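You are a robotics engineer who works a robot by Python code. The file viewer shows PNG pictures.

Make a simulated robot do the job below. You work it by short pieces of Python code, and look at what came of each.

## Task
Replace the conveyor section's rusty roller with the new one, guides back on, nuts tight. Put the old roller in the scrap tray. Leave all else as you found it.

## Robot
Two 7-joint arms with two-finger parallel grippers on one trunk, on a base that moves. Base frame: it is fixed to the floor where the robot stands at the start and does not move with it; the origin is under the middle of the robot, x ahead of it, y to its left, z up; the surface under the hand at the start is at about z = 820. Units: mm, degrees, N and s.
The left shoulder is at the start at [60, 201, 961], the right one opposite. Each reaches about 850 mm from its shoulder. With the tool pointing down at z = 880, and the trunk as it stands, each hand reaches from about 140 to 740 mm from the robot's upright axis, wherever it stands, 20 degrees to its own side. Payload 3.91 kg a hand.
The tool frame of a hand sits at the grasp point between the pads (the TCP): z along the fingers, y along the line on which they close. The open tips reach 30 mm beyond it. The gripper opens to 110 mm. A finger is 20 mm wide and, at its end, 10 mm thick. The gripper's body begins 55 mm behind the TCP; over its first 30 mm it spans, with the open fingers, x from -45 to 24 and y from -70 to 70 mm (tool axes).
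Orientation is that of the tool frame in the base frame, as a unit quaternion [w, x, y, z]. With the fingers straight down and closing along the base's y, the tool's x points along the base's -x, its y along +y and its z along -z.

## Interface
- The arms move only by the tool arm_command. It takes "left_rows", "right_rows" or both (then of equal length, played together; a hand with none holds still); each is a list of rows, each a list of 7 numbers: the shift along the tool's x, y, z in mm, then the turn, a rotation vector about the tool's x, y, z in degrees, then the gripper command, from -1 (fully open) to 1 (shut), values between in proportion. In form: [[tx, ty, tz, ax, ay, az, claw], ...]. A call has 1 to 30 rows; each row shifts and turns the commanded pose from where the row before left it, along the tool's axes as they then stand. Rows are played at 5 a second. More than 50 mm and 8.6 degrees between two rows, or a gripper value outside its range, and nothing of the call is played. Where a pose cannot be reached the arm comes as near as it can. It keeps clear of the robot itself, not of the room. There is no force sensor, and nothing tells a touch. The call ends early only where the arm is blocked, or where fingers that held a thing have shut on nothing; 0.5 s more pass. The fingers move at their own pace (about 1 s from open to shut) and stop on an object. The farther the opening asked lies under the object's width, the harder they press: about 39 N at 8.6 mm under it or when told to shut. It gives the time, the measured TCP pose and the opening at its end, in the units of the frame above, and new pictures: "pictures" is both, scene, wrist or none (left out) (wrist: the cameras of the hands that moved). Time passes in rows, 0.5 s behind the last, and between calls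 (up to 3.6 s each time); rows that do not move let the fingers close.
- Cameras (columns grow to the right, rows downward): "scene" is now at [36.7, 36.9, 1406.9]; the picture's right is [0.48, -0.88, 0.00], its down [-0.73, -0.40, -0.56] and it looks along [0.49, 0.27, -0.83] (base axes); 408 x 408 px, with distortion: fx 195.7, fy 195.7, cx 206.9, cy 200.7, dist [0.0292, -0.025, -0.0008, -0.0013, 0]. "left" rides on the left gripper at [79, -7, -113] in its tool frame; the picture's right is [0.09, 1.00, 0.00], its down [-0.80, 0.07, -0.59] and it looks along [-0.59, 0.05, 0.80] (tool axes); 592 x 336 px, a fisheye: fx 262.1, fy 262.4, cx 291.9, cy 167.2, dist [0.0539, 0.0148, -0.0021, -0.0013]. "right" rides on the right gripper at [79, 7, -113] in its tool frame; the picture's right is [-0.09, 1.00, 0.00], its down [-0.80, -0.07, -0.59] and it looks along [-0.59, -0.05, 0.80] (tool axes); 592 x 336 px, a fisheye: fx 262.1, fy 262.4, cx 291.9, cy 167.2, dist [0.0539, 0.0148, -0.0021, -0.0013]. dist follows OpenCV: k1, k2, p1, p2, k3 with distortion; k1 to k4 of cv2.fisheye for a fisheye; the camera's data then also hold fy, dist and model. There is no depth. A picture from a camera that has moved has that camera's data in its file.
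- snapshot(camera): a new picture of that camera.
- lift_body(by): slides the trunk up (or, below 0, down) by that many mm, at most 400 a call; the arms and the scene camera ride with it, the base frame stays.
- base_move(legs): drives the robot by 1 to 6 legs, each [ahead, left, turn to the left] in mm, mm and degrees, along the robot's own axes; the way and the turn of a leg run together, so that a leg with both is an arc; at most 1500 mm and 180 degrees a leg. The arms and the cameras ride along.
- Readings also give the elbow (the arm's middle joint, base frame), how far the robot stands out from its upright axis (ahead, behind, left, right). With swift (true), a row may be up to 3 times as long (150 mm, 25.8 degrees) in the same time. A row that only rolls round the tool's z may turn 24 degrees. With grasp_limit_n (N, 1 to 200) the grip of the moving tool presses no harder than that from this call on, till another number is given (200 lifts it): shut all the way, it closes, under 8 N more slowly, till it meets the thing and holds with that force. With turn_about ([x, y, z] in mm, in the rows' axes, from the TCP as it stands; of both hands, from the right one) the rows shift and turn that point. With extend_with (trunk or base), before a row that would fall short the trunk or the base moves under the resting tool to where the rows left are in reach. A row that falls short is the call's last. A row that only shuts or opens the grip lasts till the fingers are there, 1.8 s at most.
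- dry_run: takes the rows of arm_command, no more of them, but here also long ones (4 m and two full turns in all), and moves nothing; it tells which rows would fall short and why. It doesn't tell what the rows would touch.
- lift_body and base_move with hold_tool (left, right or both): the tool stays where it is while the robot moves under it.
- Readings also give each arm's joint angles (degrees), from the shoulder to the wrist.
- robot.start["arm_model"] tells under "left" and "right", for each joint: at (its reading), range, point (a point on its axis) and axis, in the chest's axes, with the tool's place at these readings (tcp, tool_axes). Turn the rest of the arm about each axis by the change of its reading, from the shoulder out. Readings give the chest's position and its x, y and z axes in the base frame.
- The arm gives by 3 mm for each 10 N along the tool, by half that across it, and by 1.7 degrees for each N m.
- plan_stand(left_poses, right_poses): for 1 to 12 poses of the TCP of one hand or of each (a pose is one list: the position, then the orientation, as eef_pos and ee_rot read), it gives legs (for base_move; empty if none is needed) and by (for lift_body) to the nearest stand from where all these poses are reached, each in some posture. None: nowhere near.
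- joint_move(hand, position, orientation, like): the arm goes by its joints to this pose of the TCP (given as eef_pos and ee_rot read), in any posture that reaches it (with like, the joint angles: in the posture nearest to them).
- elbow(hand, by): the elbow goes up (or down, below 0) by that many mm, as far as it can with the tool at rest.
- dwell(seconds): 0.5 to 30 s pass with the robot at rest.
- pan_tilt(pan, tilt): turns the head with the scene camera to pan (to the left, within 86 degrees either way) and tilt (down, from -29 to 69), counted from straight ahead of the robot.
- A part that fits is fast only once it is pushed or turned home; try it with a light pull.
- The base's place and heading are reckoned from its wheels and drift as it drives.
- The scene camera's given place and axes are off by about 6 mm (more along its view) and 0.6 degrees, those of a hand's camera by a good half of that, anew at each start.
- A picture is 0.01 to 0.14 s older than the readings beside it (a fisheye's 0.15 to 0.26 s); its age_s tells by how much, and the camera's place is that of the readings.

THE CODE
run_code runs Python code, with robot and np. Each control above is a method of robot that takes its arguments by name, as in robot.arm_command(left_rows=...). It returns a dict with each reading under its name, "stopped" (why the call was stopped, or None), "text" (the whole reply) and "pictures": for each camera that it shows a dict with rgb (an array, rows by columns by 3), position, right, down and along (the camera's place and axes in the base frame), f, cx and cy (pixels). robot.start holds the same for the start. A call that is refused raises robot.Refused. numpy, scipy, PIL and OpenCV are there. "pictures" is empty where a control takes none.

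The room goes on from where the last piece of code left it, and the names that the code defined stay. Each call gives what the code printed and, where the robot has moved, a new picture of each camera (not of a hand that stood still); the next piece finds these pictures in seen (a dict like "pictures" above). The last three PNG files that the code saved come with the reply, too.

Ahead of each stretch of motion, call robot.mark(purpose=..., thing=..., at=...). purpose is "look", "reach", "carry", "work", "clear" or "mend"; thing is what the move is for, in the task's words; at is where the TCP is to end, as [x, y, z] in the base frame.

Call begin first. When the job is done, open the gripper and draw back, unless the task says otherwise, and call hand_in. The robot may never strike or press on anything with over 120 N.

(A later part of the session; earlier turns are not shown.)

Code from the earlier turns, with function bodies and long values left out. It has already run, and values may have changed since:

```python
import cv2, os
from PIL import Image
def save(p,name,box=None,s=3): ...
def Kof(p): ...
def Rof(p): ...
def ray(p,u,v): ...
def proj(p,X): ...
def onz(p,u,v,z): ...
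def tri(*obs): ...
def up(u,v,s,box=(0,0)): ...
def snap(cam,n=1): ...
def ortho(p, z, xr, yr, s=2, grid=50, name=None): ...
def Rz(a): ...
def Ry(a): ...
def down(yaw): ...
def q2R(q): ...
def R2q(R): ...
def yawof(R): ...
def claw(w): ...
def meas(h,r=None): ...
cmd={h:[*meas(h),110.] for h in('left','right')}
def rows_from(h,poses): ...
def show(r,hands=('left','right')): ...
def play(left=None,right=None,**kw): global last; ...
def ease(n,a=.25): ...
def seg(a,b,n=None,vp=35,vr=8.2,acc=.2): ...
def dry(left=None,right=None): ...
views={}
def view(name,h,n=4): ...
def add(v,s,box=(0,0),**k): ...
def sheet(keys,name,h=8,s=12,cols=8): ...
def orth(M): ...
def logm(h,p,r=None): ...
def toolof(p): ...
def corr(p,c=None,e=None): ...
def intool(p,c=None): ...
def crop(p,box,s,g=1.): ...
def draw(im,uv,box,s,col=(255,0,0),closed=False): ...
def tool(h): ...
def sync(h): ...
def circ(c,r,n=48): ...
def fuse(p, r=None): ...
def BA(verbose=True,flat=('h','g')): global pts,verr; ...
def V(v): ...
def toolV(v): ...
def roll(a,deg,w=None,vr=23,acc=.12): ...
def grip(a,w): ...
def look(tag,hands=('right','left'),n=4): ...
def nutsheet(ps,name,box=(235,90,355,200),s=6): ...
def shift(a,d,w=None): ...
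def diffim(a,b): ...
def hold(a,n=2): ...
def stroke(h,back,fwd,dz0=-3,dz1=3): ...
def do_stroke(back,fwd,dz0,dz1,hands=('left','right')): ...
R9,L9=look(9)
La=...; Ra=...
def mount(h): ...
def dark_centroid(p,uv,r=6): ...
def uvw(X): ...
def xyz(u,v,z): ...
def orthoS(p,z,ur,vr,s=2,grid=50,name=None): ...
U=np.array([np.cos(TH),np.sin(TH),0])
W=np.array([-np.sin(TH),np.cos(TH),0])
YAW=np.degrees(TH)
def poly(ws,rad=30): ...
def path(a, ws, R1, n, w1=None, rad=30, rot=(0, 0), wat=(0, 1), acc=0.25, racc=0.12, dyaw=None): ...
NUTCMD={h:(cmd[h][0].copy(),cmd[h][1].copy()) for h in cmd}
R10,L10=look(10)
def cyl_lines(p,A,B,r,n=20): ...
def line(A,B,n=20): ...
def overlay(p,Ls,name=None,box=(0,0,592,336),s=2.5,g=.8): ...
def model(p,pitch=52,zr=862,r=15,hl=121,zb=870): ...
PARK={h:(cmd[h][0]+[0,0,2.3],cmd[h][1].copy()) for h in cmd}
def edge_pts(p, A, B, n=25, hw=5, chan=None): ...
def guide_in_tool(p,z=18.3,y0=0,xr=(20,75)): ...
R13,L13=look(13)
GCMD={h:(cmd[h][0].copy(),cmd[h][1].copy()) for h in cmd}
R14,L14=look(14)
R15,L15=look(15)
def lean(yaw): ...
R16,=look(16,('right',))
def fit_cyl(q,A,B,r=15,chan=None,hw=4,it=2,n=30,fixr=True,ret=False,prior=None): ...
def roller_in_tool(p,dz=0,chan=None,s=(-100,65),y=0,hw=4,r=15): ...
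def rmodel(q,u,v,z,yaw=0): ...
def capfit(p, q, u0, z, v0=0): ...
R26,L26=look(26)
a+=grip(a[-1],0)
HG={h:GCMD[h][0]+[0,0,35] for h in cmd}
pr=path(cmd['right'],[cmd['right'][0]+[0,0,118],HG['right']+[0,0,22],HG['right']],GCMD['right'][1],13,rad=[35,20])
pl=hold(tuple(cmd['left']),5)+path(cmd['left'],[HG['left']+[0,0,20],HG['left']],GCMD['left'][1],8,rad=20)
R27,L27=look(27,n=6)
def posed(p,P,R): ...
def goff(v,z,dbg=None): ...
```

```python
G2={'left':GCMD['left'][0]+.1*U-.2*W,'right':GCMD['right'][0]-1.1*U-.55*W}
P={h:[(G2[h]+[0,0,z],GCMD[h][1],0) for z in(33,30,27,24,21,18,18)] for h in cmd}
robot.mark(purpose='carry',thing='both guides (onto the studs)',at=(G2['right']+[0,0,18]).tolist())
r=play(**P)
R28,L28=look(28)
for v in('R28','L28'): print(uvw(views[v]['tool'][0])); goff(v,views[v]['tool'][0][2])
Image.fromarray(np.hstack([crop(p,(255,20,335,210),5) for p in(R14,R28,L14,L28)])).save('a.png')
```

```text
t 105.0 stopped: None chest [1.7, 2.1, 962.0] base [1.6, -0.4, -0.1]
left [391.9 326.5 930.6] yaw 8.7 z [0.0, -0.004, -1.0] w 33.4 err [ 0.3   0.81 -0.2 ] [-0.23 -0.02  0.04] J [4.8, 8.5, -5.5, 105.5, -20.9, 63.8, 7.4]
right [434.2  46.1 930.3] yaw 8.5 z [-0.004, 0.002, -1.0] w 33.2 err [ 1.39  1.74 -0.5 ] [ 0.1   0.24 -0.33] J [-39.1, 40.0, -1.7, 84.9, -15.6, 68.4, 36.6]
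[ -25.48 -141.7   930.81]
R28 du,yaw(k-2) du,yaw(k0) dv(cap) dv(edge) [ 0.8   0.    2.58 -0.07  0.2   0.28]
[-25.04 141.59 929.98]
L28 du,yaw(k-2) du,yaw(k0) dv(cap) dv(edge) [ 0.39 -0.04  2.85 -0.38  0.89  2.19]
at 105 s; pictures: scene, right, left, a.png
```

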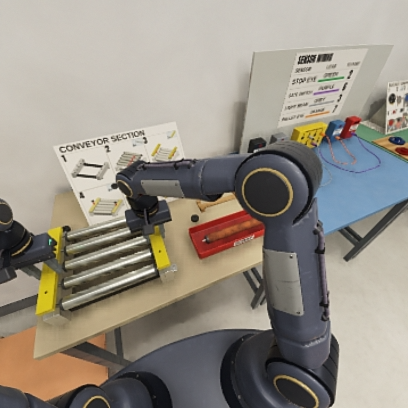

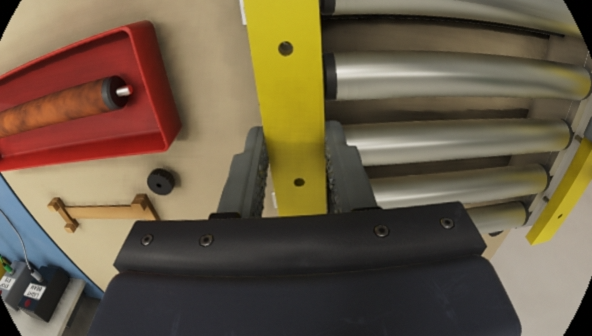

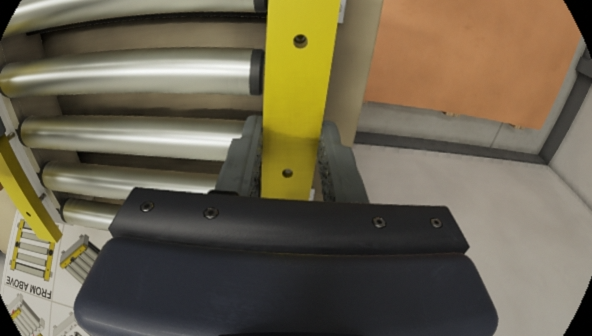

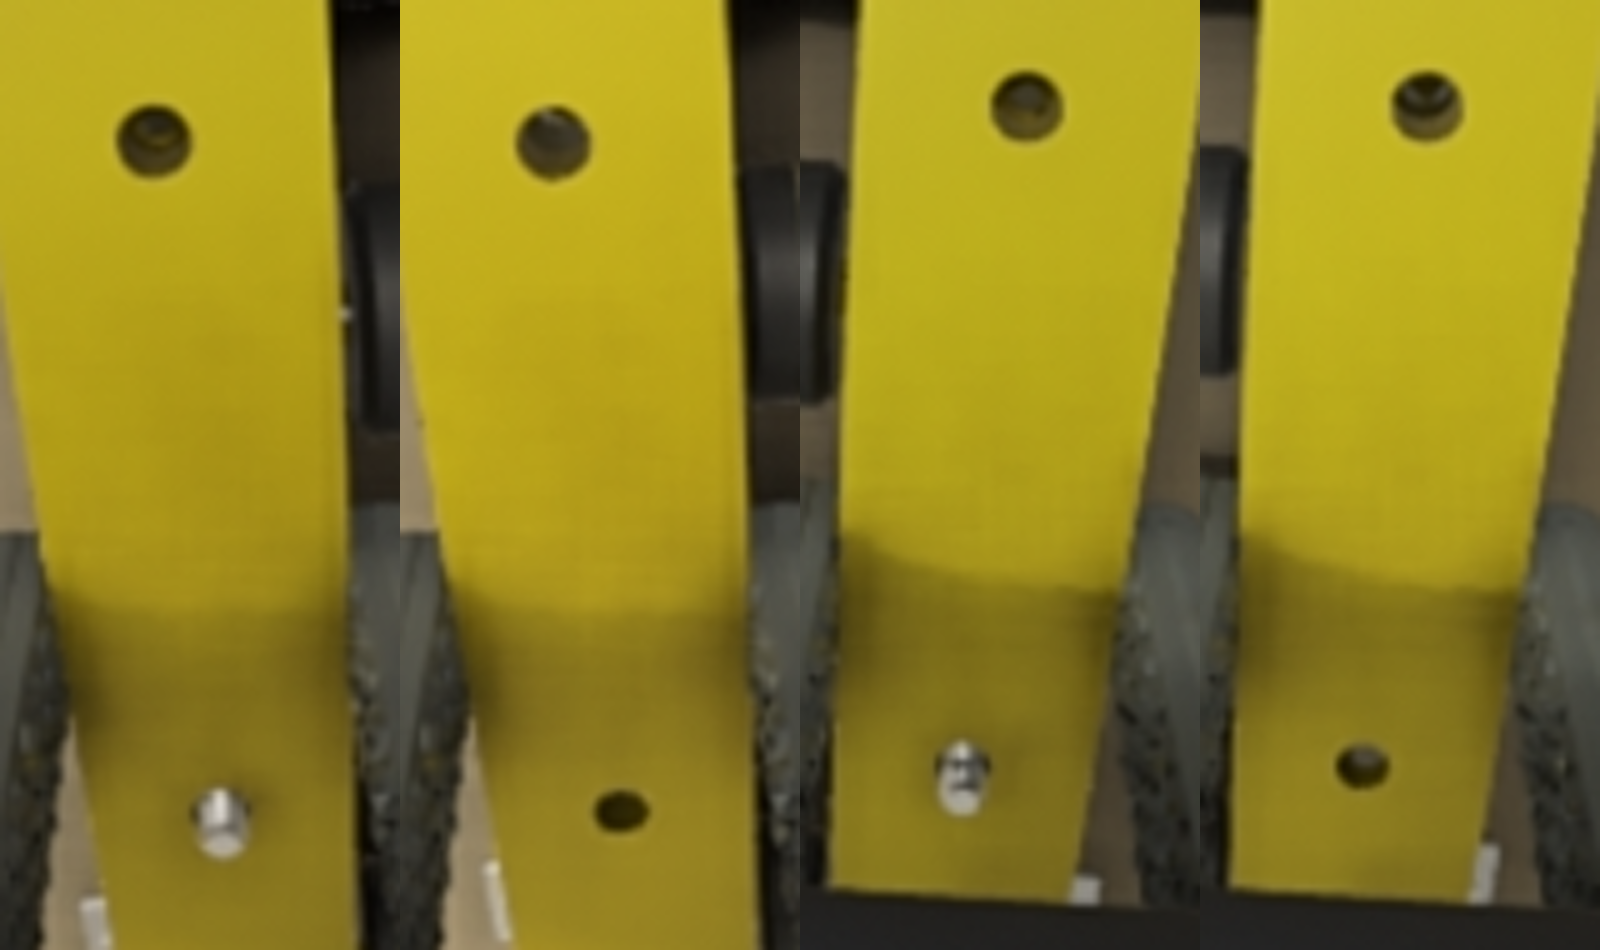

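```python
G2['right']=G2['right']-.3*U; G2['left']=G2['left']+.2*W
P={h:[(G2[h]+[0,0,z],GCMD[h][1],0) for z in(15,12,9,6,3,0,-2.5,-2.5)] for h in cmd}
robot.mark(purpose='work',thing='both guides (press home)',at=G2['right'].tolist())
r=play(**P)
R29,L29=look(29)
for v in('R29','L29'): print(uvw(views[v]['tool'][0])); goff(v,912)
Image.fromarray(np.hstack([crop(p,(255,20,335,210),5) for p in(R13,R29,L13,L29)])).save('a.png')
save(np.vstack([diffim(R13,R29),diffim(L13,L29)]),'c.png',None,2)
```

```text
t 106.7 stopped: None chest [1.4, 1.1, 961.1] base [1.6, -0.4, -0.1]
left [392.5 326.8 911.8] yaw 8.8 z [0.002, -0.002, -1.0] w 33.4 err [0.93 0.92 1.5 ] [-0.11 -0.12  0.16] J [5.5, 10.0, -6.1, 107.3, -21.4, 60.2, 7.6]
right [434.   46.3 911.2] yaw 8.5 z [-0.002, 0.002, -1.0] w 33.2 err [1.49 1.99 0.9 ] [ 0.11  0.12 -0.33] J [-38.6, 41.3, -2.0, 86.6, -15.9, 65.3, 36.9]
[ -25.63 -141.27  911.21]
R29 du,yaw(k-2) du,yaw(k0) dv(cap) dv(edge) [ 1.5   0.03  2.14 -0.25 -0.37 -0.7 ]
[-24.41 142.66 911.89]
L29 du,yaw(k-2) du,yaw(k0) dv(cap) dv(edge) [ 0.38 -0.08  2.92 -0.47  0.16  1.26]
at 107 s; pictures: scene, right, left, a.png, c.png
```

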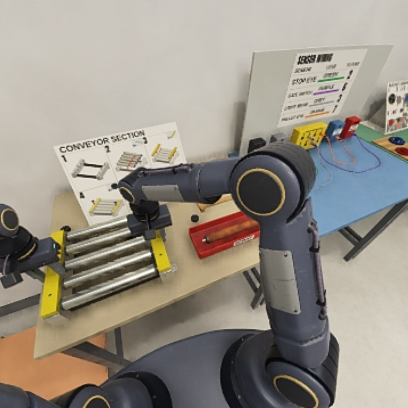

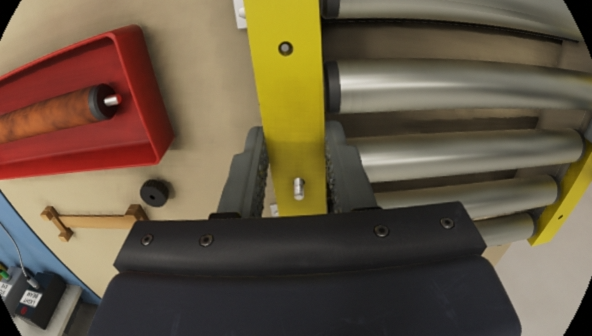

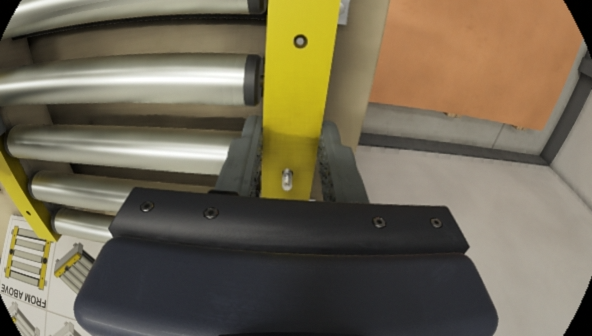

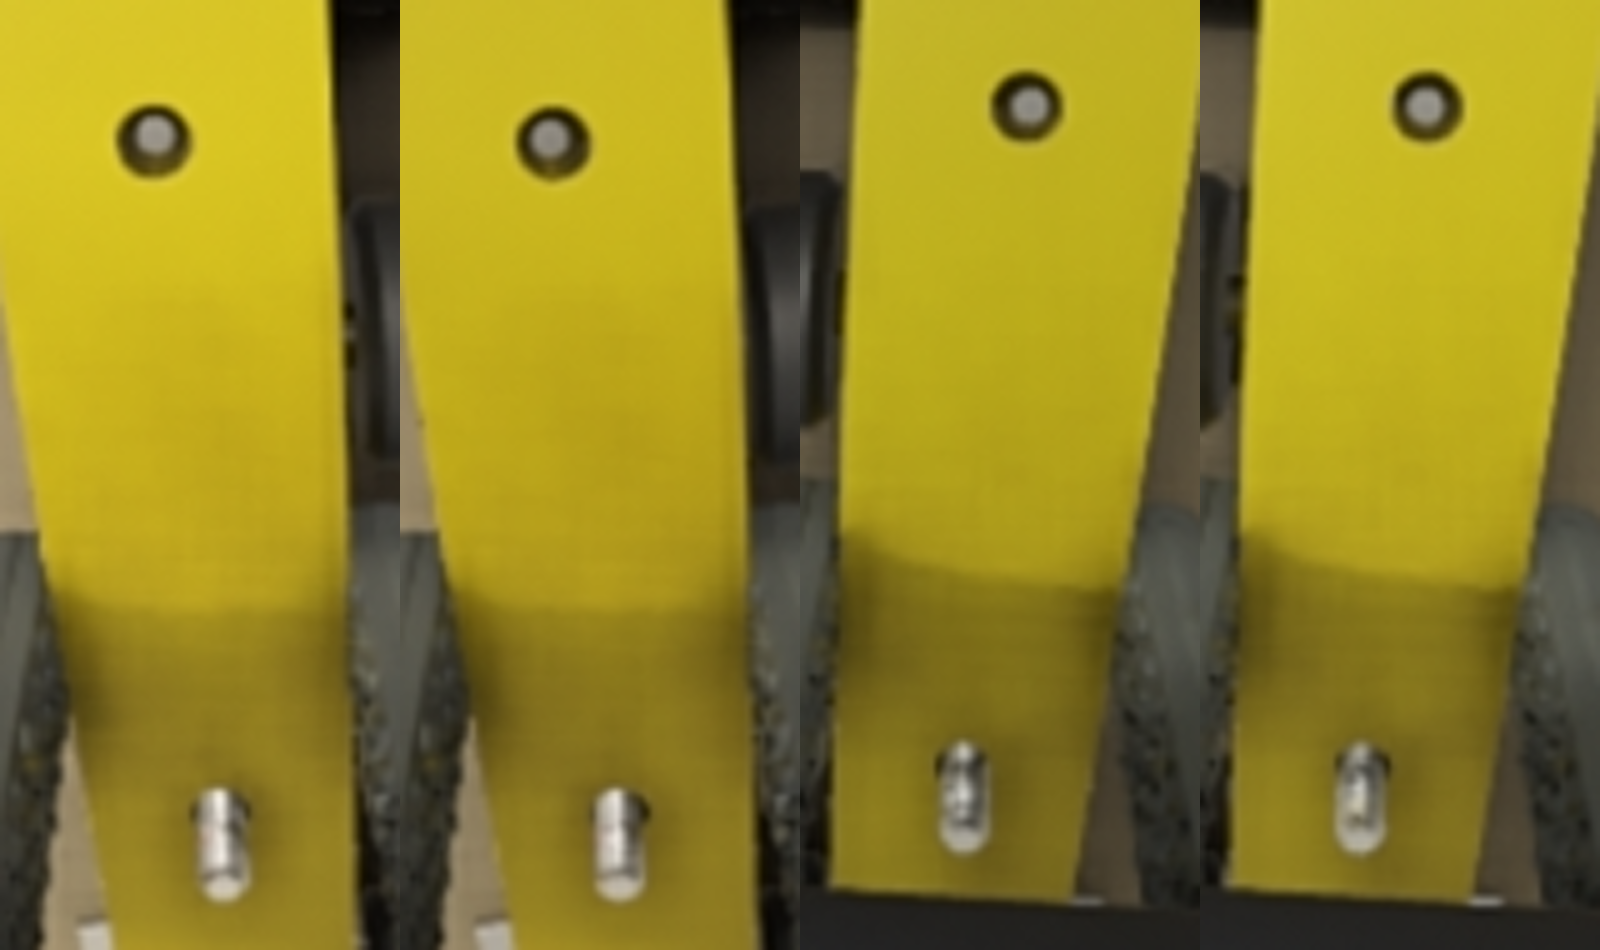

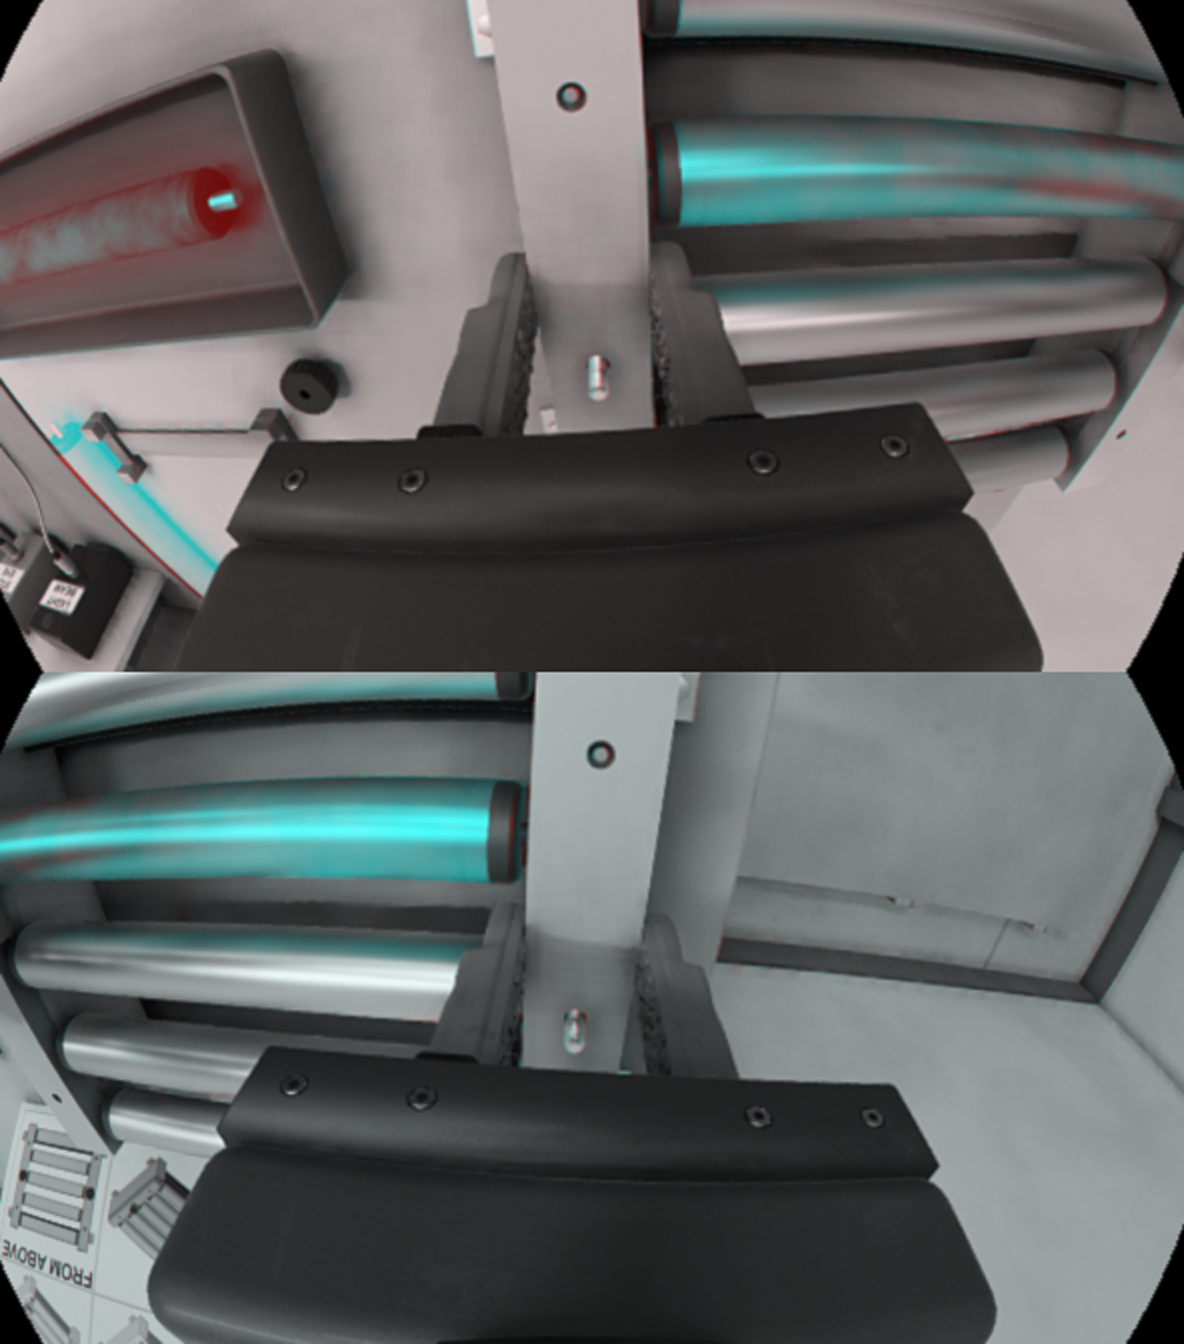

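```python
robot.mark(purpose='clear',thing='both guides',at=G2['right'].tolist())
a={h:shift(cmd[h],-.3*W+[0,0,2]) for h in cmd}
for h in a: a[h]+=grip(a[h][-1],52)
r=play(**a)
TL=PARK['left'][0]-[0,0,.5];TRr=PARK['right'][0]-[0,0,.3]
pl=path(cmd['left'],[cmd['left'][0]+[0,0,48],TL+[0,0,110],TL],PARK['left'][1],15,w1=50,rad=[30,30],rot=(2,2))
pr=path(cmd['right'],[cmd['right'][0]+[0,0,48],TRr+[0,0,106],TRr],PARK['right'][1],15,w1=50,rad=[30,45],rot=(2,0))
for a,b in zip(pl,pr): print(uvw(a[0]),round(yawof(a[1])),uvw(b[0]),round(yawof(b[1])))
dry(pl,pr)
robot.mark(purpose='reach',thing='both guide nuts',at=TRr.tolist())
r=play(pl+hold(pl[-1],2),pr)
R30,L30=look(30)
nutsheet([R10,L10,R30,L30],'a.png')
def nut_in_tool(p,z0=16.5,dbg=False):
    q=intool(p); uv=dark_centroid(p,proj(q,[0,0,z0])[0],8); c=onz(q,*uv,z0)
    return uv,c
for v in('Ru5','R10','R11','R30','Lu5','L10','L11','L30'): print(v,nut_in_tool(views[v])[1],views[v]['tool'][0])
```

```text
t 107.7 stopped: None chest [2.1, 0.4, 960.5] base [1.6, -0.4, -0.1]
left [392.8 325.7 912.2] yaw 8.8 z [0.004, -0.004, -1.0] w 52.3 err [ 1.19  0.11 -0.1 ] [-0.21 -0.25  0.16] J [5.4, 10.0, -6.0, 107.4, -21.4, 60.1, 7.8]
right [433.6  44.8 912.5] yaw 8.5 z [-0.004, 0.002, -1.0] w 52.3 err [1.04 0.78 0.2 ] [ 0.1   0.24 -0.33] J [-38.6, 41.2, -2.0, 86.7, -15.9, 65.4, 36.8]
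len 352 max step 31.3 mm 5.51 deg
len 304 max step 27.0 mm 7.85 deg
[-25.39 140.78 916.47] 9 [ -27.39 -143.75  915.9 ] 9
[-25.39 140.78 929.  ] 9 [ -27.39 -143.75  926.69] 9
[-22.22 140.91 949.31] 11 [ -26.86 -144.75  944.58] 11
[  3.07 141.99 960.56] 16 [ -18.25 -161.08  959.22] 18
[ 34.34 143.33 960.94] 22 [  -5.69 -184.91  959.9 ] 26
[ 65.61 144.67 961.27] 27 [   6.9  -208.78  959.68] 34
[ 96.89 146.01 961.61] 33 [  19.49 -232.65  959.45] 42
[128.16 147.35 961.94] 38 [  32.08 -256.53  959.22] 50
[159.43 148.69 962.27] 44 [  44.43 -279.96  955.17] 58
[186.32 149.84 949.86] 49 [  53.12 -296.43  936.63] 65
[190.   150.   919.12] 55 [  55.   -300.    910.15] 73
[190.   150.   890.16] 60 [  55.   -300.    885.19] 81
[190.  150.  869.3] 62 [  55.   -300.    867.19] 89
[190.   150.   856.77] 62 [  55.  -300.   856.4] 96
[190.  150.  852.6] 62 [  55.  -300.   852.8] 99
every row is in reach
t 111.2 stopped: None chest [3.2, 0.5, 960.8] base [1.6, -0.4, -0.1]
left [604.  367.1 853.6] yaw 62.0 z [0.005, -0.004, -1.0] w 49.2 err [ 0.85 -0.09  1.  ] [-0.24 -0.28  0.01] J [6.8, 48.5, -12.7, 56.3, -10.0, 70.7, 49.9]
right [538.2 -97.2 852.3] yaw 98.6 z [-0.004, 0.001, -1.0] w 49.2 err [ 0.63  0.82 -0.5 ] [ 0.06  0.25 -0.  ] J [-7.8, 45.9, 12.1, 80.4, -31.1, 64.3, -65.5]
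Ru5 [-0.31 -0.25 16.5 ] [460.26  50.43 937.86]
R10 [-0.46 -0.23 16.5 ] [538.31 -97.16 853.46]
R11 [-2.36 -0.66 16.5 ] [537.16 -97.78 851.44]
R30 [-0.9  0.3 16.5] [537.21 -96.52 851.87]
Lu5 [-0.74  0.04 16.5 ] [417.   331.43 936.55]
L10 [-0.72  0.05 16.5 ] [603.99 367.11 852.1 ]
L11 [-1.54 -0.13 16.5 ] [602.82 367.5  851.99]
L30 [-0.97 -0.13 16.5 ] [603.39 367.46 852.12]
at 111 s; pictures: scene, right, left, a.png
```

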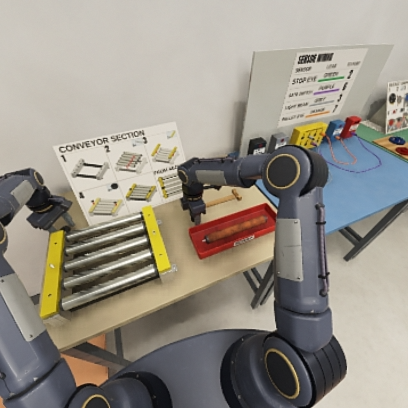

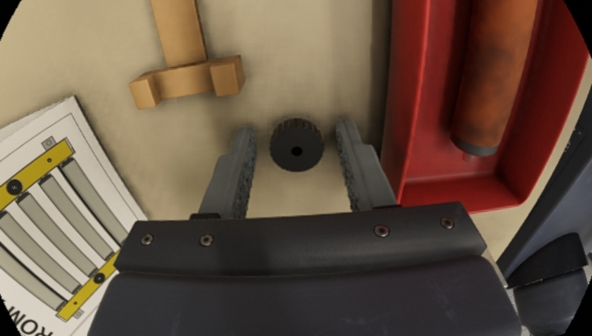

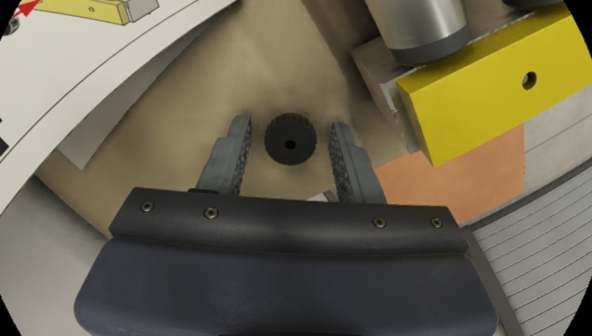

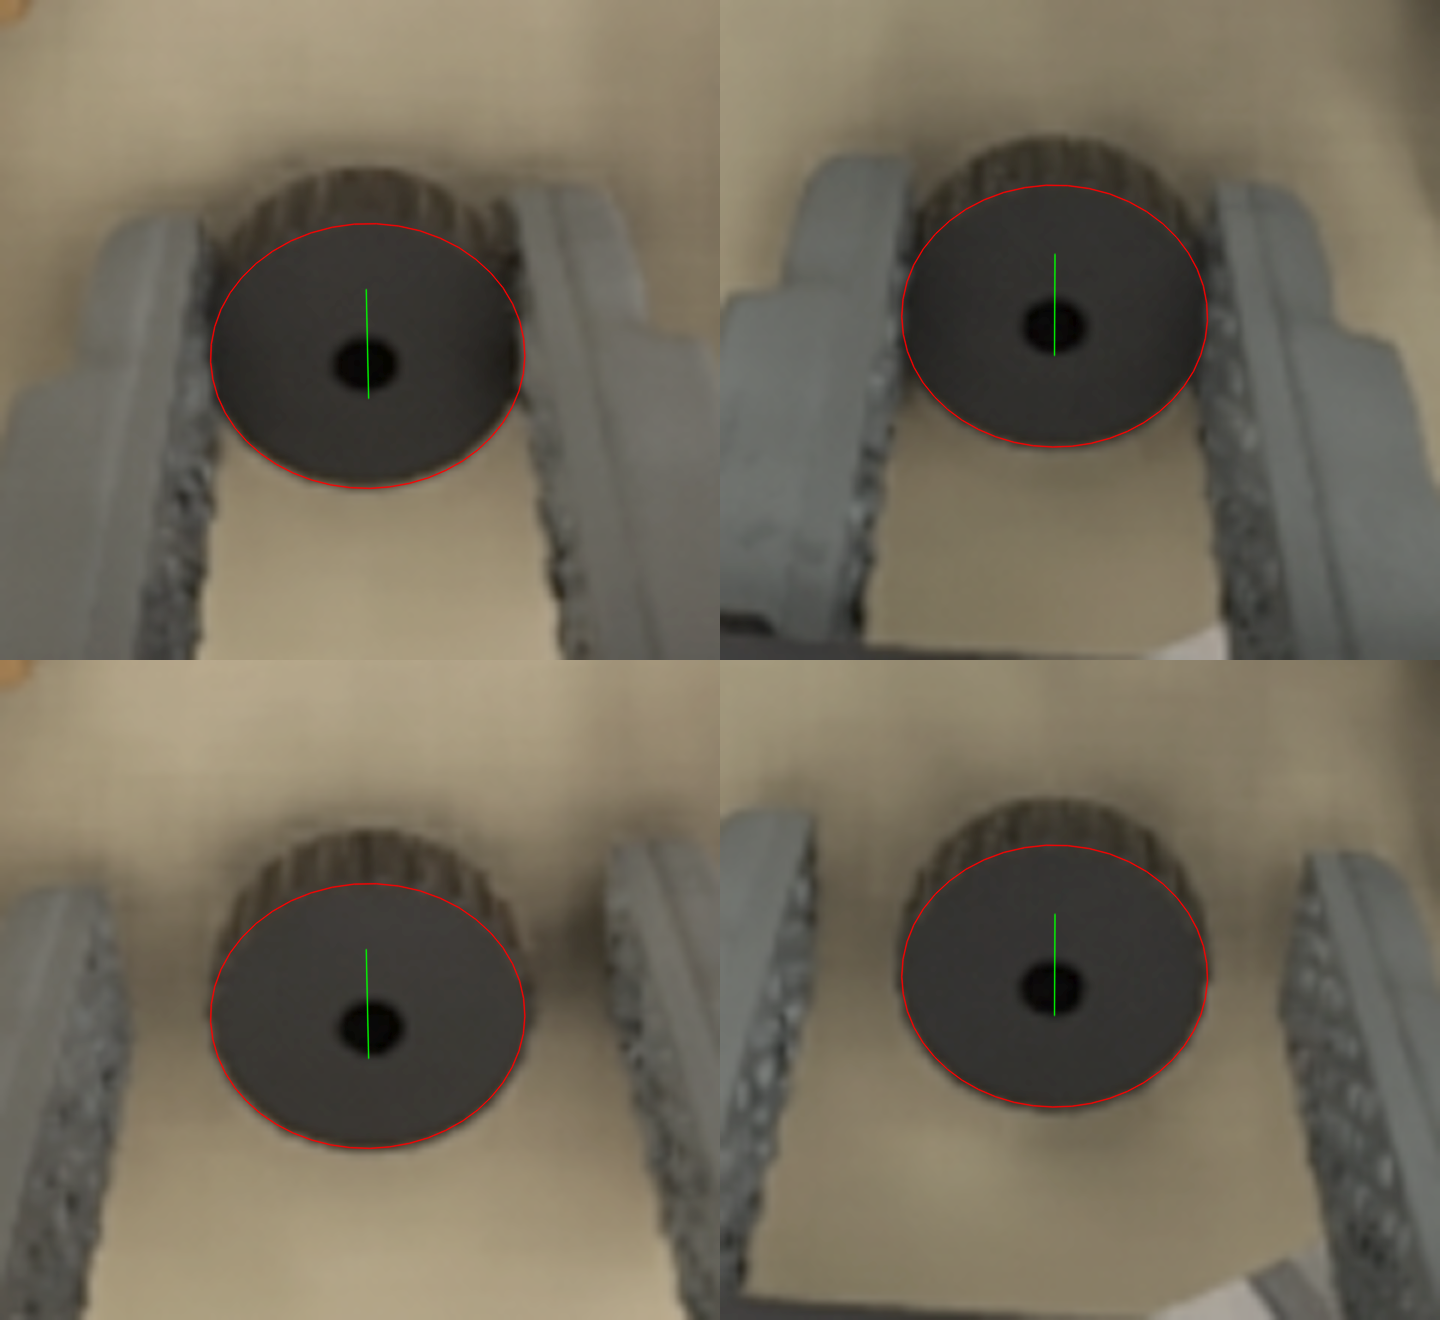

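```python
a={'left':shift(cmd['left'],[0,0,.5],40),'right':shift(cmd['right'],cmd['right'][1]@[0,.4,0]+[0,0,.8],40)}
for h in a: a[h]+=grip(a[h][-1],0)
robot.mark(purpose='reach',thing='both guide nuts',at=a['right'][-1][0].tolist())
r=play(**a)
assert 28<r['left_width']<31 and 28<r['right_width']<31
HN_={h:NUTCMD[h][0]+[0,0,10] for h in cmd}; HN_['right']+=[-.7,-.5,.5]
pl=path(cmd['left'],[cmd['left'][0]+[0,0,114],HN_['left']+[0,0,20],HN_['left']],NUTCMD['left'][1],18,rad=[30,20],rot=(3,0),dyaw=108)
pr=path(cmd['right'],[cmd['right'][0]+[0,0,108],HN_['right']+[0,0,20],HN_['right']],NUTCMD['right'][1],18,rad=[50,20],rot=(2,0),dyaw=101.4)
for a,b in zip(pl,pr): print(uvw(a[0]),round(yawof(a[1])),uvw(a[0]+a[1]@[79,-7,-113]),uvw(b[0]),round(yawof(b[1])))
dry(pl,pr)
robot.mark(purpose='carry',thing='both guide nuts',at=HN_['right'].tolist())
r=play(pl+hold(pl[-1],3),pr)
R31,L31=look(31,n=6)
for v in('R31','L31'): print(v,nut_in_tool(views[v])[1],views[v]['tool'][0])
save(np.vstack([diffim(Ra,R31),diffim(La,L31)]),'c.png',None,2)
```

```text
t 112.9 stopped: None chest [3.1, 0.5, 960.8] base [1.6, -0.4, -0.1]
left [604.  367.3 853.9] yaw 62.0 z [0.003, -0.005, -1.0] w 29.4 err [0.85 0.11 0.8 ] [-0.29 -0.18  0.01] J [6.7, 48.6, -12.8, 56.0, -10.1, 71.0, 50.0]
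right [537.9 -97.7 852.8] yaw 98.5 z [-0.002, 0.01, -1.0] w 29.2 err [ 0.73  0.38 -0.8 ] [ 0.56  0.12 -0.09] J [-7.5, 45.6, 12.3, 80.5, -30.8, 64.2, -65.8]
len 308 max step 22.8 mm 8.18 deg
len 272 max step 20.1 mm 7.20 deg
[190.   150.   855.63] 62 [148.43  82.46 968.63] [  54.6  -300.    855.84] 99
[190.   150.   863.23] 62 [148.43  82.46 976.23] [  54.6  -300.    862.55] 99
[190.   150.   875.89] 62 [148.43  82.46 988.89] [  54.6  -300.    873.75] 100
[190.   150.   893.62] 64 [ 151.14   80.86 1006.62] [  54.6  -300.    889.42] 106
[190.   150.   915.78] 71 [ 159.51   76.79 1028.78] [  54.6  -300.    909.01] 113
[189.95 150.   938.57] 79 [ 170.18   73.19 1051.57] [  53.97 -298.2   929.01] 120
[182.56 149.69 959.55] 87 [ 173.93   70.85 1072.55] [  51.15 -290.19  947.07] 128
[161.65 148.83 967.07] 96 [ 164.33   69.56 1080.07] [  45.81 -275.03  958.83] 135
[138.88 147.88 967.15] 104 [ 152.81   69.81 1080.15] [  39.31 -256.56  963.16] 142
[116.1  146.94 967.18] 112 [ 141.     71.64 1080.18] [  32.63 -237.57  964.05] 149
[ 93.33 146.   967.2 ] 120 [ 128.69   75.01 1080.2 ] [  25.95 -218.58  964.8 ] 157
[ 70.56 145.05 967.23] 128 [ 115.66   79.82 1080.23] [  19.27 -199.59  965.54] 164
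[ 47.78 144.11 967.25] 136 [ 101.71   85.96 1080.25] [  12.58 -180.59  966.29] 171
[ 25.64 143.19 967.27] 145 [  87.3    93.31 1080.27] [   6.09 -162.13  967.02] 178
[  8.04 142.46 965.94] 153 [  76.17  101.86 1078.94] [   0.95 -147.53  965.38] -175
[  0.02 142.13 957.43] 161 [  73.23  111.64 1070.43] [  -0.93 -142.18  956.75] -167
[  0.01 142.13 949.83] 168 [  76.29  120.42 1062.83] [  -0.93 -142.18  950.04] -162
[  0.01 142.13 947.3 ] 170 [  77.09  123.47 1060.3 ] [  -0.93 -142.18  947.8 ] -160
every row is in reach
t 117.2 stopped: None chest [2.7, 0.6, 959.6] base [1.6, -0.4, -0.1]
left [417.3 331.8 946.3] yaw 169.8 z [0.001, -0.006, -1.0] w 29.4 err [ 0.78  1.04 -1.  ] [-0.35 -0.08 -0.21] J [-21.9, 13.4, -36.6, 98.8, -12.3, 65.8, 160.7]
right [458.2  50.2 947.1] yaw -160.1 z [-0.002, 0.002, -1.0] w 29.2 err [-0.27  0.64 -0.7 ] [ 0.09  0.13 -0.08] J [-15.5, 47.7, 37.1, 77.4, -40.6, 81.5, -140.4]
R31 [-0.2  -0.21 16.5 ] [457.8   50.94 946.99]
L31 [-0.16  0.07 16.5 ] [416.56 331.48 946.06]
at 117 s; pictures: scene, right, left, c.png
```

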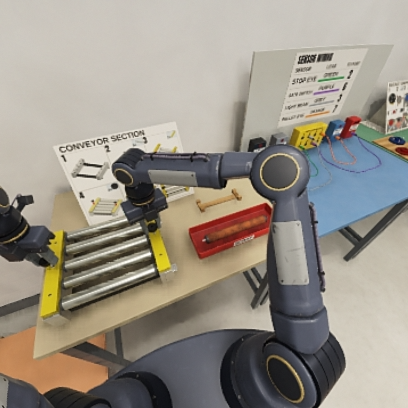

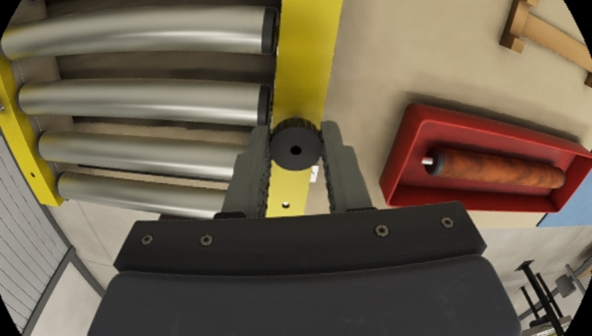

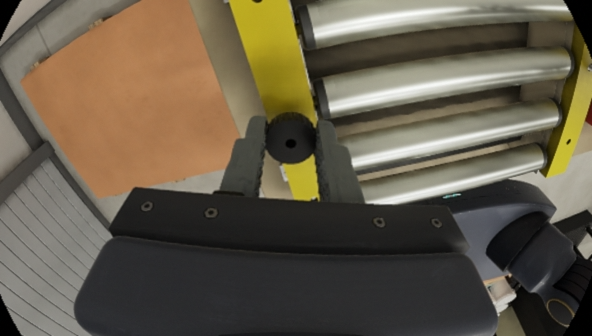

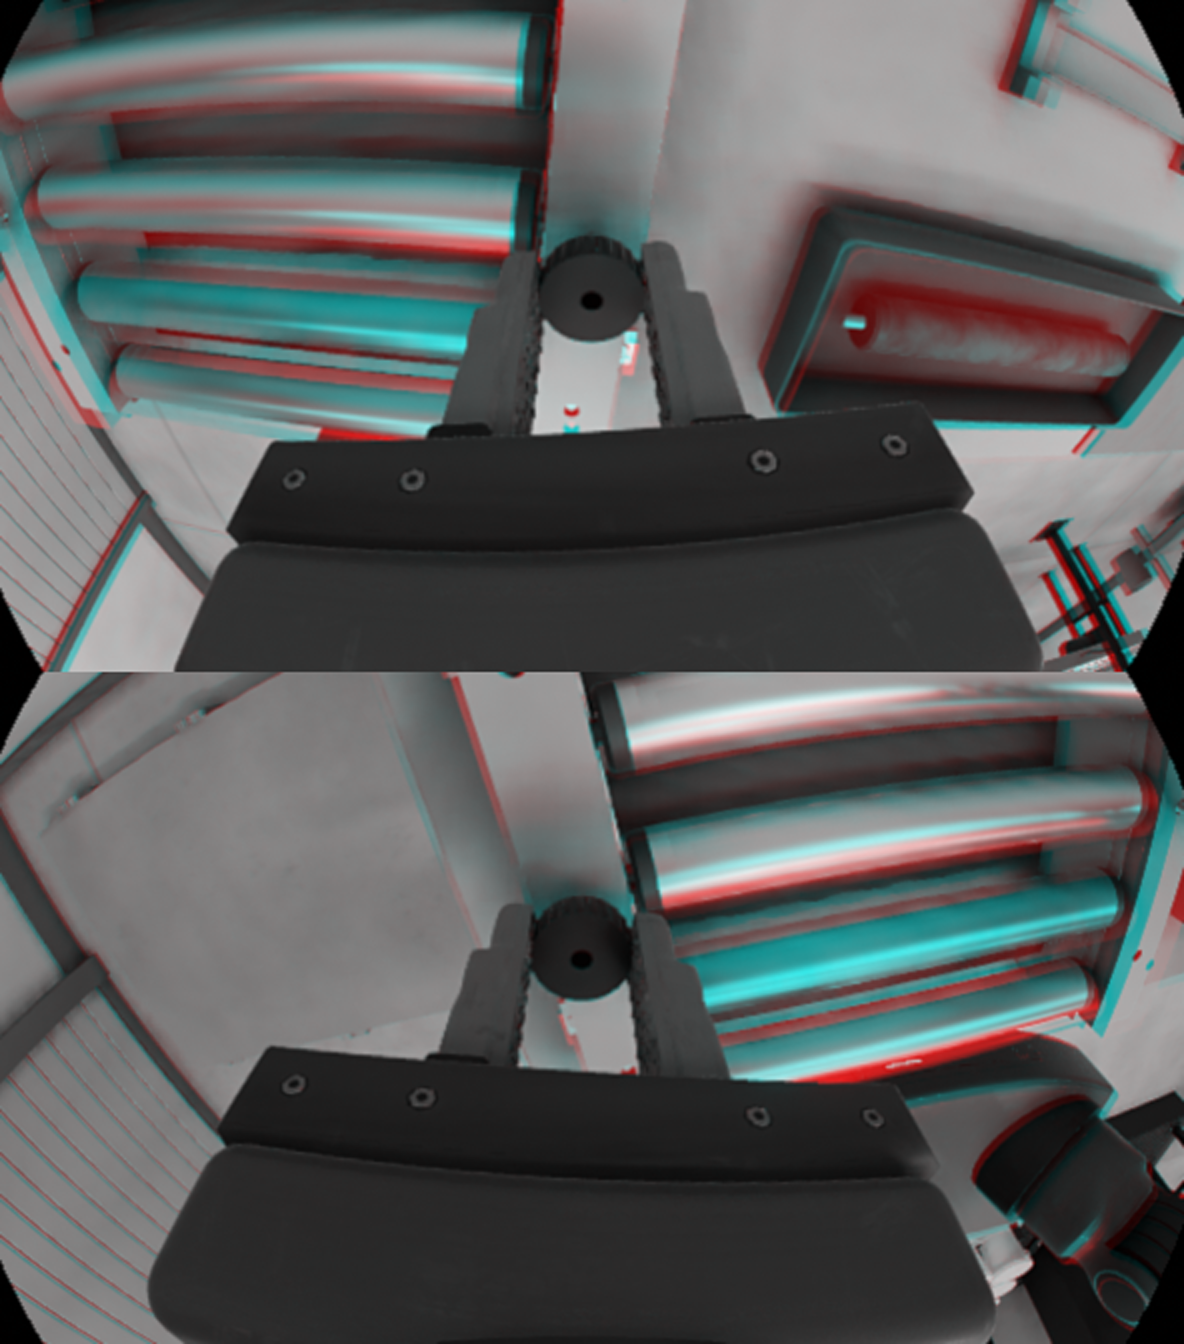

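```python
def noff(v,z=None,dbg=None):
    p=views[v]; h=p['cam']; sg=1 if h=='left' else -1; z=p['tool'][0][2] if z is None else z; q=posed(p,xyz(0,sg*142,z),NUTCMD[h][1]); out=[];E=[]
    for k,side in((1,-1),(0,-1)):
        Ls=cyl_lines(q,xyz(55*k,sg*(105 if k else 90),870.6),xyz(55*k,sg*10,870.6),16)[:2]
        l=max(Ls,key=lambda l:side*uvw(l[0])[0]); e=edge_pts(q,l[0],l[-1],40,5); E.append(e); X=np.array([uvw(onz(q,*uv,l[0][2])) for uv in e])
        c=np.polyfit(X[:,1]-sg*142,X[:,0]-uvw(l[0])[0],1); out+=[c[1],-np.degrees(c[0])]
    for k in(1,0):
        e=edge_pts(q,xyz(55*k-2,sg*113.6,886.2),xyz(55*k+6,sg*113.6,886),9,4); E.append(e); out.append(np.median([uvw(onz(q,*uv,886.2))[1] for uv in e])-sg*113.6)
    n=NUTCMD[h][1]@nut_in_tool(p)[1]
    print(v,'z %.1f'%z,'du,yaw(k1) du,yaw(k0) dv1 dv0',np.array(out),'nut',np.array([n@U,n@W]))
    if dbg:
        im=crop(p,(0,0,592,336),2.5)
        for uv in np.vstack(E): cv2.circle(im,tuple(int(x) for x in (uv+.5)*2.5),1,(255,0,0),-1)
        Image.fromarray(im).save(dbg)
for v in('R6','R7','R8','R9','Ru5','R31','L6','L7','L8','L9','Lu5','L31'): noff(v,None,{'R31':'a.png','L31':'b.png'}.get(v))
```

```text
R6 z 929.4 du,yaw(k1) du,yaw(k0) dv1 dv0 [-0.75  0.38  5.2   3.56  0.17  0.1 ] nut [-1.17 -0.01]
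R7 z 929.3 du,yaw(k1) du,yaw(k0) dv1 dv0 [ 1.06  0.88  5.11  2.98 -0.22  0.08] nut [-1.18 -0.04]
R8 z 929.3 du,yaw(k1) du,yaw(k0) dv1 dv0 [-0.28  0.67  5.45  3.61  0.43  0.1 ] nut [-1.28 -0.04]
R9 z 931.7 du,yaw(k1) du,yaw(k0) dv1 dv0 [-1.07 -0.01  4.67  2.26  0.09  0.22] nut [-0.74  0.07]
Ru5 z 937.9 du,yaw(k1) du,yaw(k0) dv1 dv0 [-0.36  0.7   6.53  3.92  0.31 -0.3 ] nut [-0.35  0.18]
R31 z 947.0 du,yaw(k1) du,yaw(k0) dv1 dv0 [ 0.46  0.02 -1.24 -0.27 -0.98 -0.9 ] nut [-0.23  0.17]
L6 z 929.8 du,yaw(k1) du,yaw(k0) dv1 dv0 [-1.14 -0.09  2.34 -0.84  0.12  0.37] nut [-0.88  0.39]
L7 z 929.9 du,yaw(k1) du,yaw(k0) dv1 dv0 [-1.11 -0.33  1.99 -0.82 -0.15  0.29] nut [-0.82  0.43]
L8 z 930.1 du,yaw(k1) du,yaw(k0) dv1 dv0 [-1.07  0.11  2.07 -0.11  0.46  0.55] nut [-0.6   0.13]
L9 z 931.4 du,yaw(k1) du,yaw(k0) dv1 dv0 [-1.19  0.23  1.88  0.09  0.68  0.6 ] nut [-0.61  0.16]
Lu5 z 936.6 du,yaw(k1) du,yaw(k0) dv1 dv0 [-0.8   0.27  3.02 -0.31  0.47  0.29] nut [-0.71  0.19]
L31 z 946.1 du,yaw(k1) du,yaw(k0) dv1 dv0 [-0.68  0.19  1.36 -1.36  0.5   0.47] nut [-0.18 -0.01]
at 117 s; pictures: a.png, b.png
```

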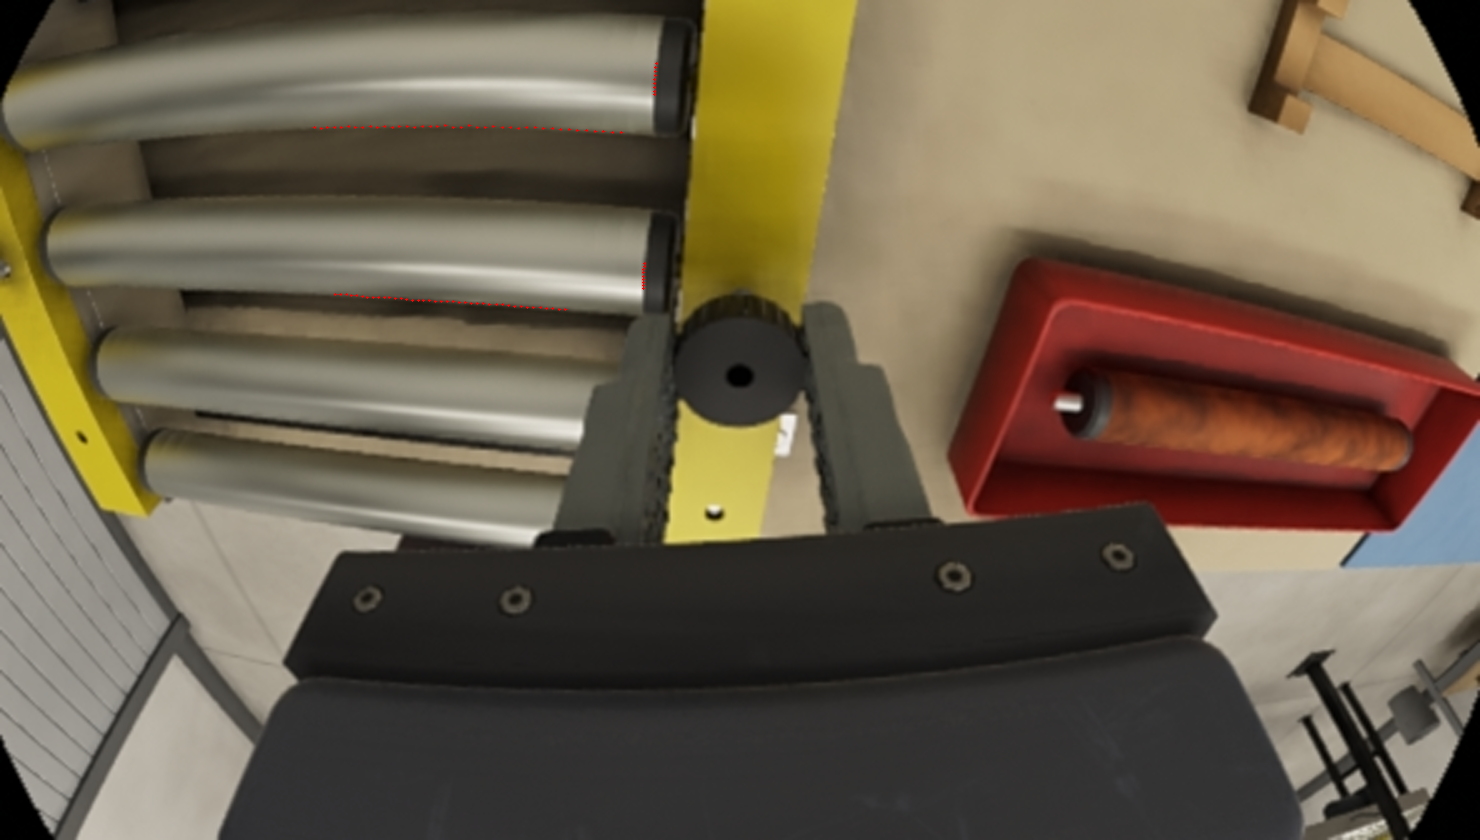

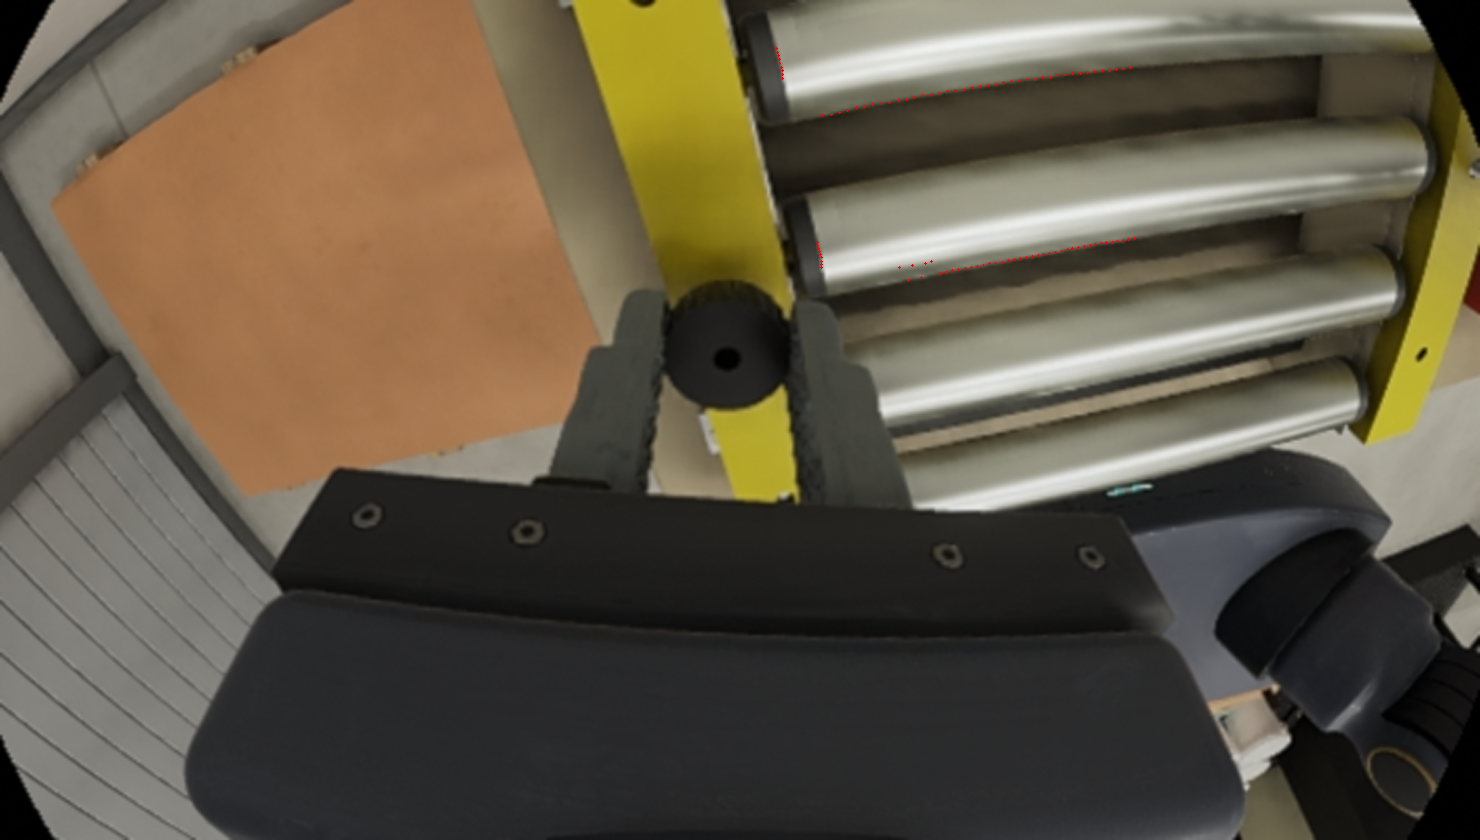

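```python
N2={'left':cmd['left'][0]-.1*U+.1*W,'right':cmd['right'][0]+1.4*U-1.05*W}
P={h:[(np.r_[N2[h][:2],z],NUTCMD[h][1],0) for z in(946,944,942,940,938,936,936)] for h in cmd}
robot.mark(purpose='carry',thing='both guide nuts (onto the studs)',at=P['right'][-1][0].tolist())
r=play(**P)
R32,L32=look(32)
for v in('R32','L32'): print(v,nut_in_tool(views[v])[1],views[v]['tool'][0]); noff(v)
if max(R32['tool'][0][2],L32['tool'][0][2])<937.8:
    P={h:[(np.r_[N2[h][:2],z],NUTCMD[h][1],0) for z in(934,932,930,929,929)] for h in cmd}
    r=play(**P)
    R33,L33=look(33)
    for v in('R33','L33'): print(v,nut_in_tool(views[v])[1],views[v]['tool'][0])
    save(np.vstack([diffim(R9,R33),diffim(L9,L33)]),'c.png',None,2)
    nutsheet([R9,L9,R33,L33],'a.png')
```

```text
t 118.7 stopped: None chest [2.6, 0.6, 959.6] base [1.6, -0.4, -0.1]
left [416.5 330.9 934.8] yaw 169.8 z [0.002, -0.004, -1.0] w 29.4 err [ 0.09  0.06 -1.2 ] [-0.24 -0.09 -0.21] J [-21.1, 14.3, -36.7, 100.0, -11.8, 63.7, 160.2]
right [460.8  48.6 935.2] yaw -160.1 z [-0.004, 0.001, -1.0] w 29.2 err [ 0.79 -0.13 -0.8 ] [ 0.07  0.25 -0.08] J [-15.0, 48.4, 36.7, 78.3, -41.1, 80.1, -140.3]
R32 [-0.19 -0.2  16.5 ] [460.43  49.58 934.99]
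R32 z 935.0 du,yaw(k1) du,yaw(k0) dv1 dv0 [-0.3   0.21 -1.61 -0.24 -0.09 -0.03] nut [-0.22  0.16]
L32 [-0.18  0.07 16.5 ] [416.01 331.32 934.31]
L32 z 934.3 du,yaw(k1) du,yaw(k0) dv1 dv0 [-0.7   0.38 -0.71  0.15  0.67  0.46] nut [-0.2 -0. ]
t 119.8 stopped: None chest [-0.1, 0.8, 961.2] base [1.6, -0.4, -0.1]
left [416.4 329.2 931. ] yaw 169.8 z [0.004, -0.004, -1.0] w 29.1 err [-0.01 -1.64  2.  ] [-0.25 -0.21 -0.21] J [-20.7, 14.9, -36.7, 100.2, -11.5, 62.9, 159.9]
right [459.3  49.5 930.3] yaw -160.1 z [-0.004, -0.003, -1.0] w 29.2 err [-0.71  0.77  1.3 ] [-0.15  0.21 -0.08] J [-15.1, 48.8, 36.5, 78.4, -41.3, 79.7, -140.1]
R33 [-0.3  -0.21 16.5 ] [459.68  50.36 931.11]
L33 [-0.04  0.11 16.5 ] [416.37 329.59 930.69]
at 120 s; pictures: scene, right, left, c.png, a.png
```

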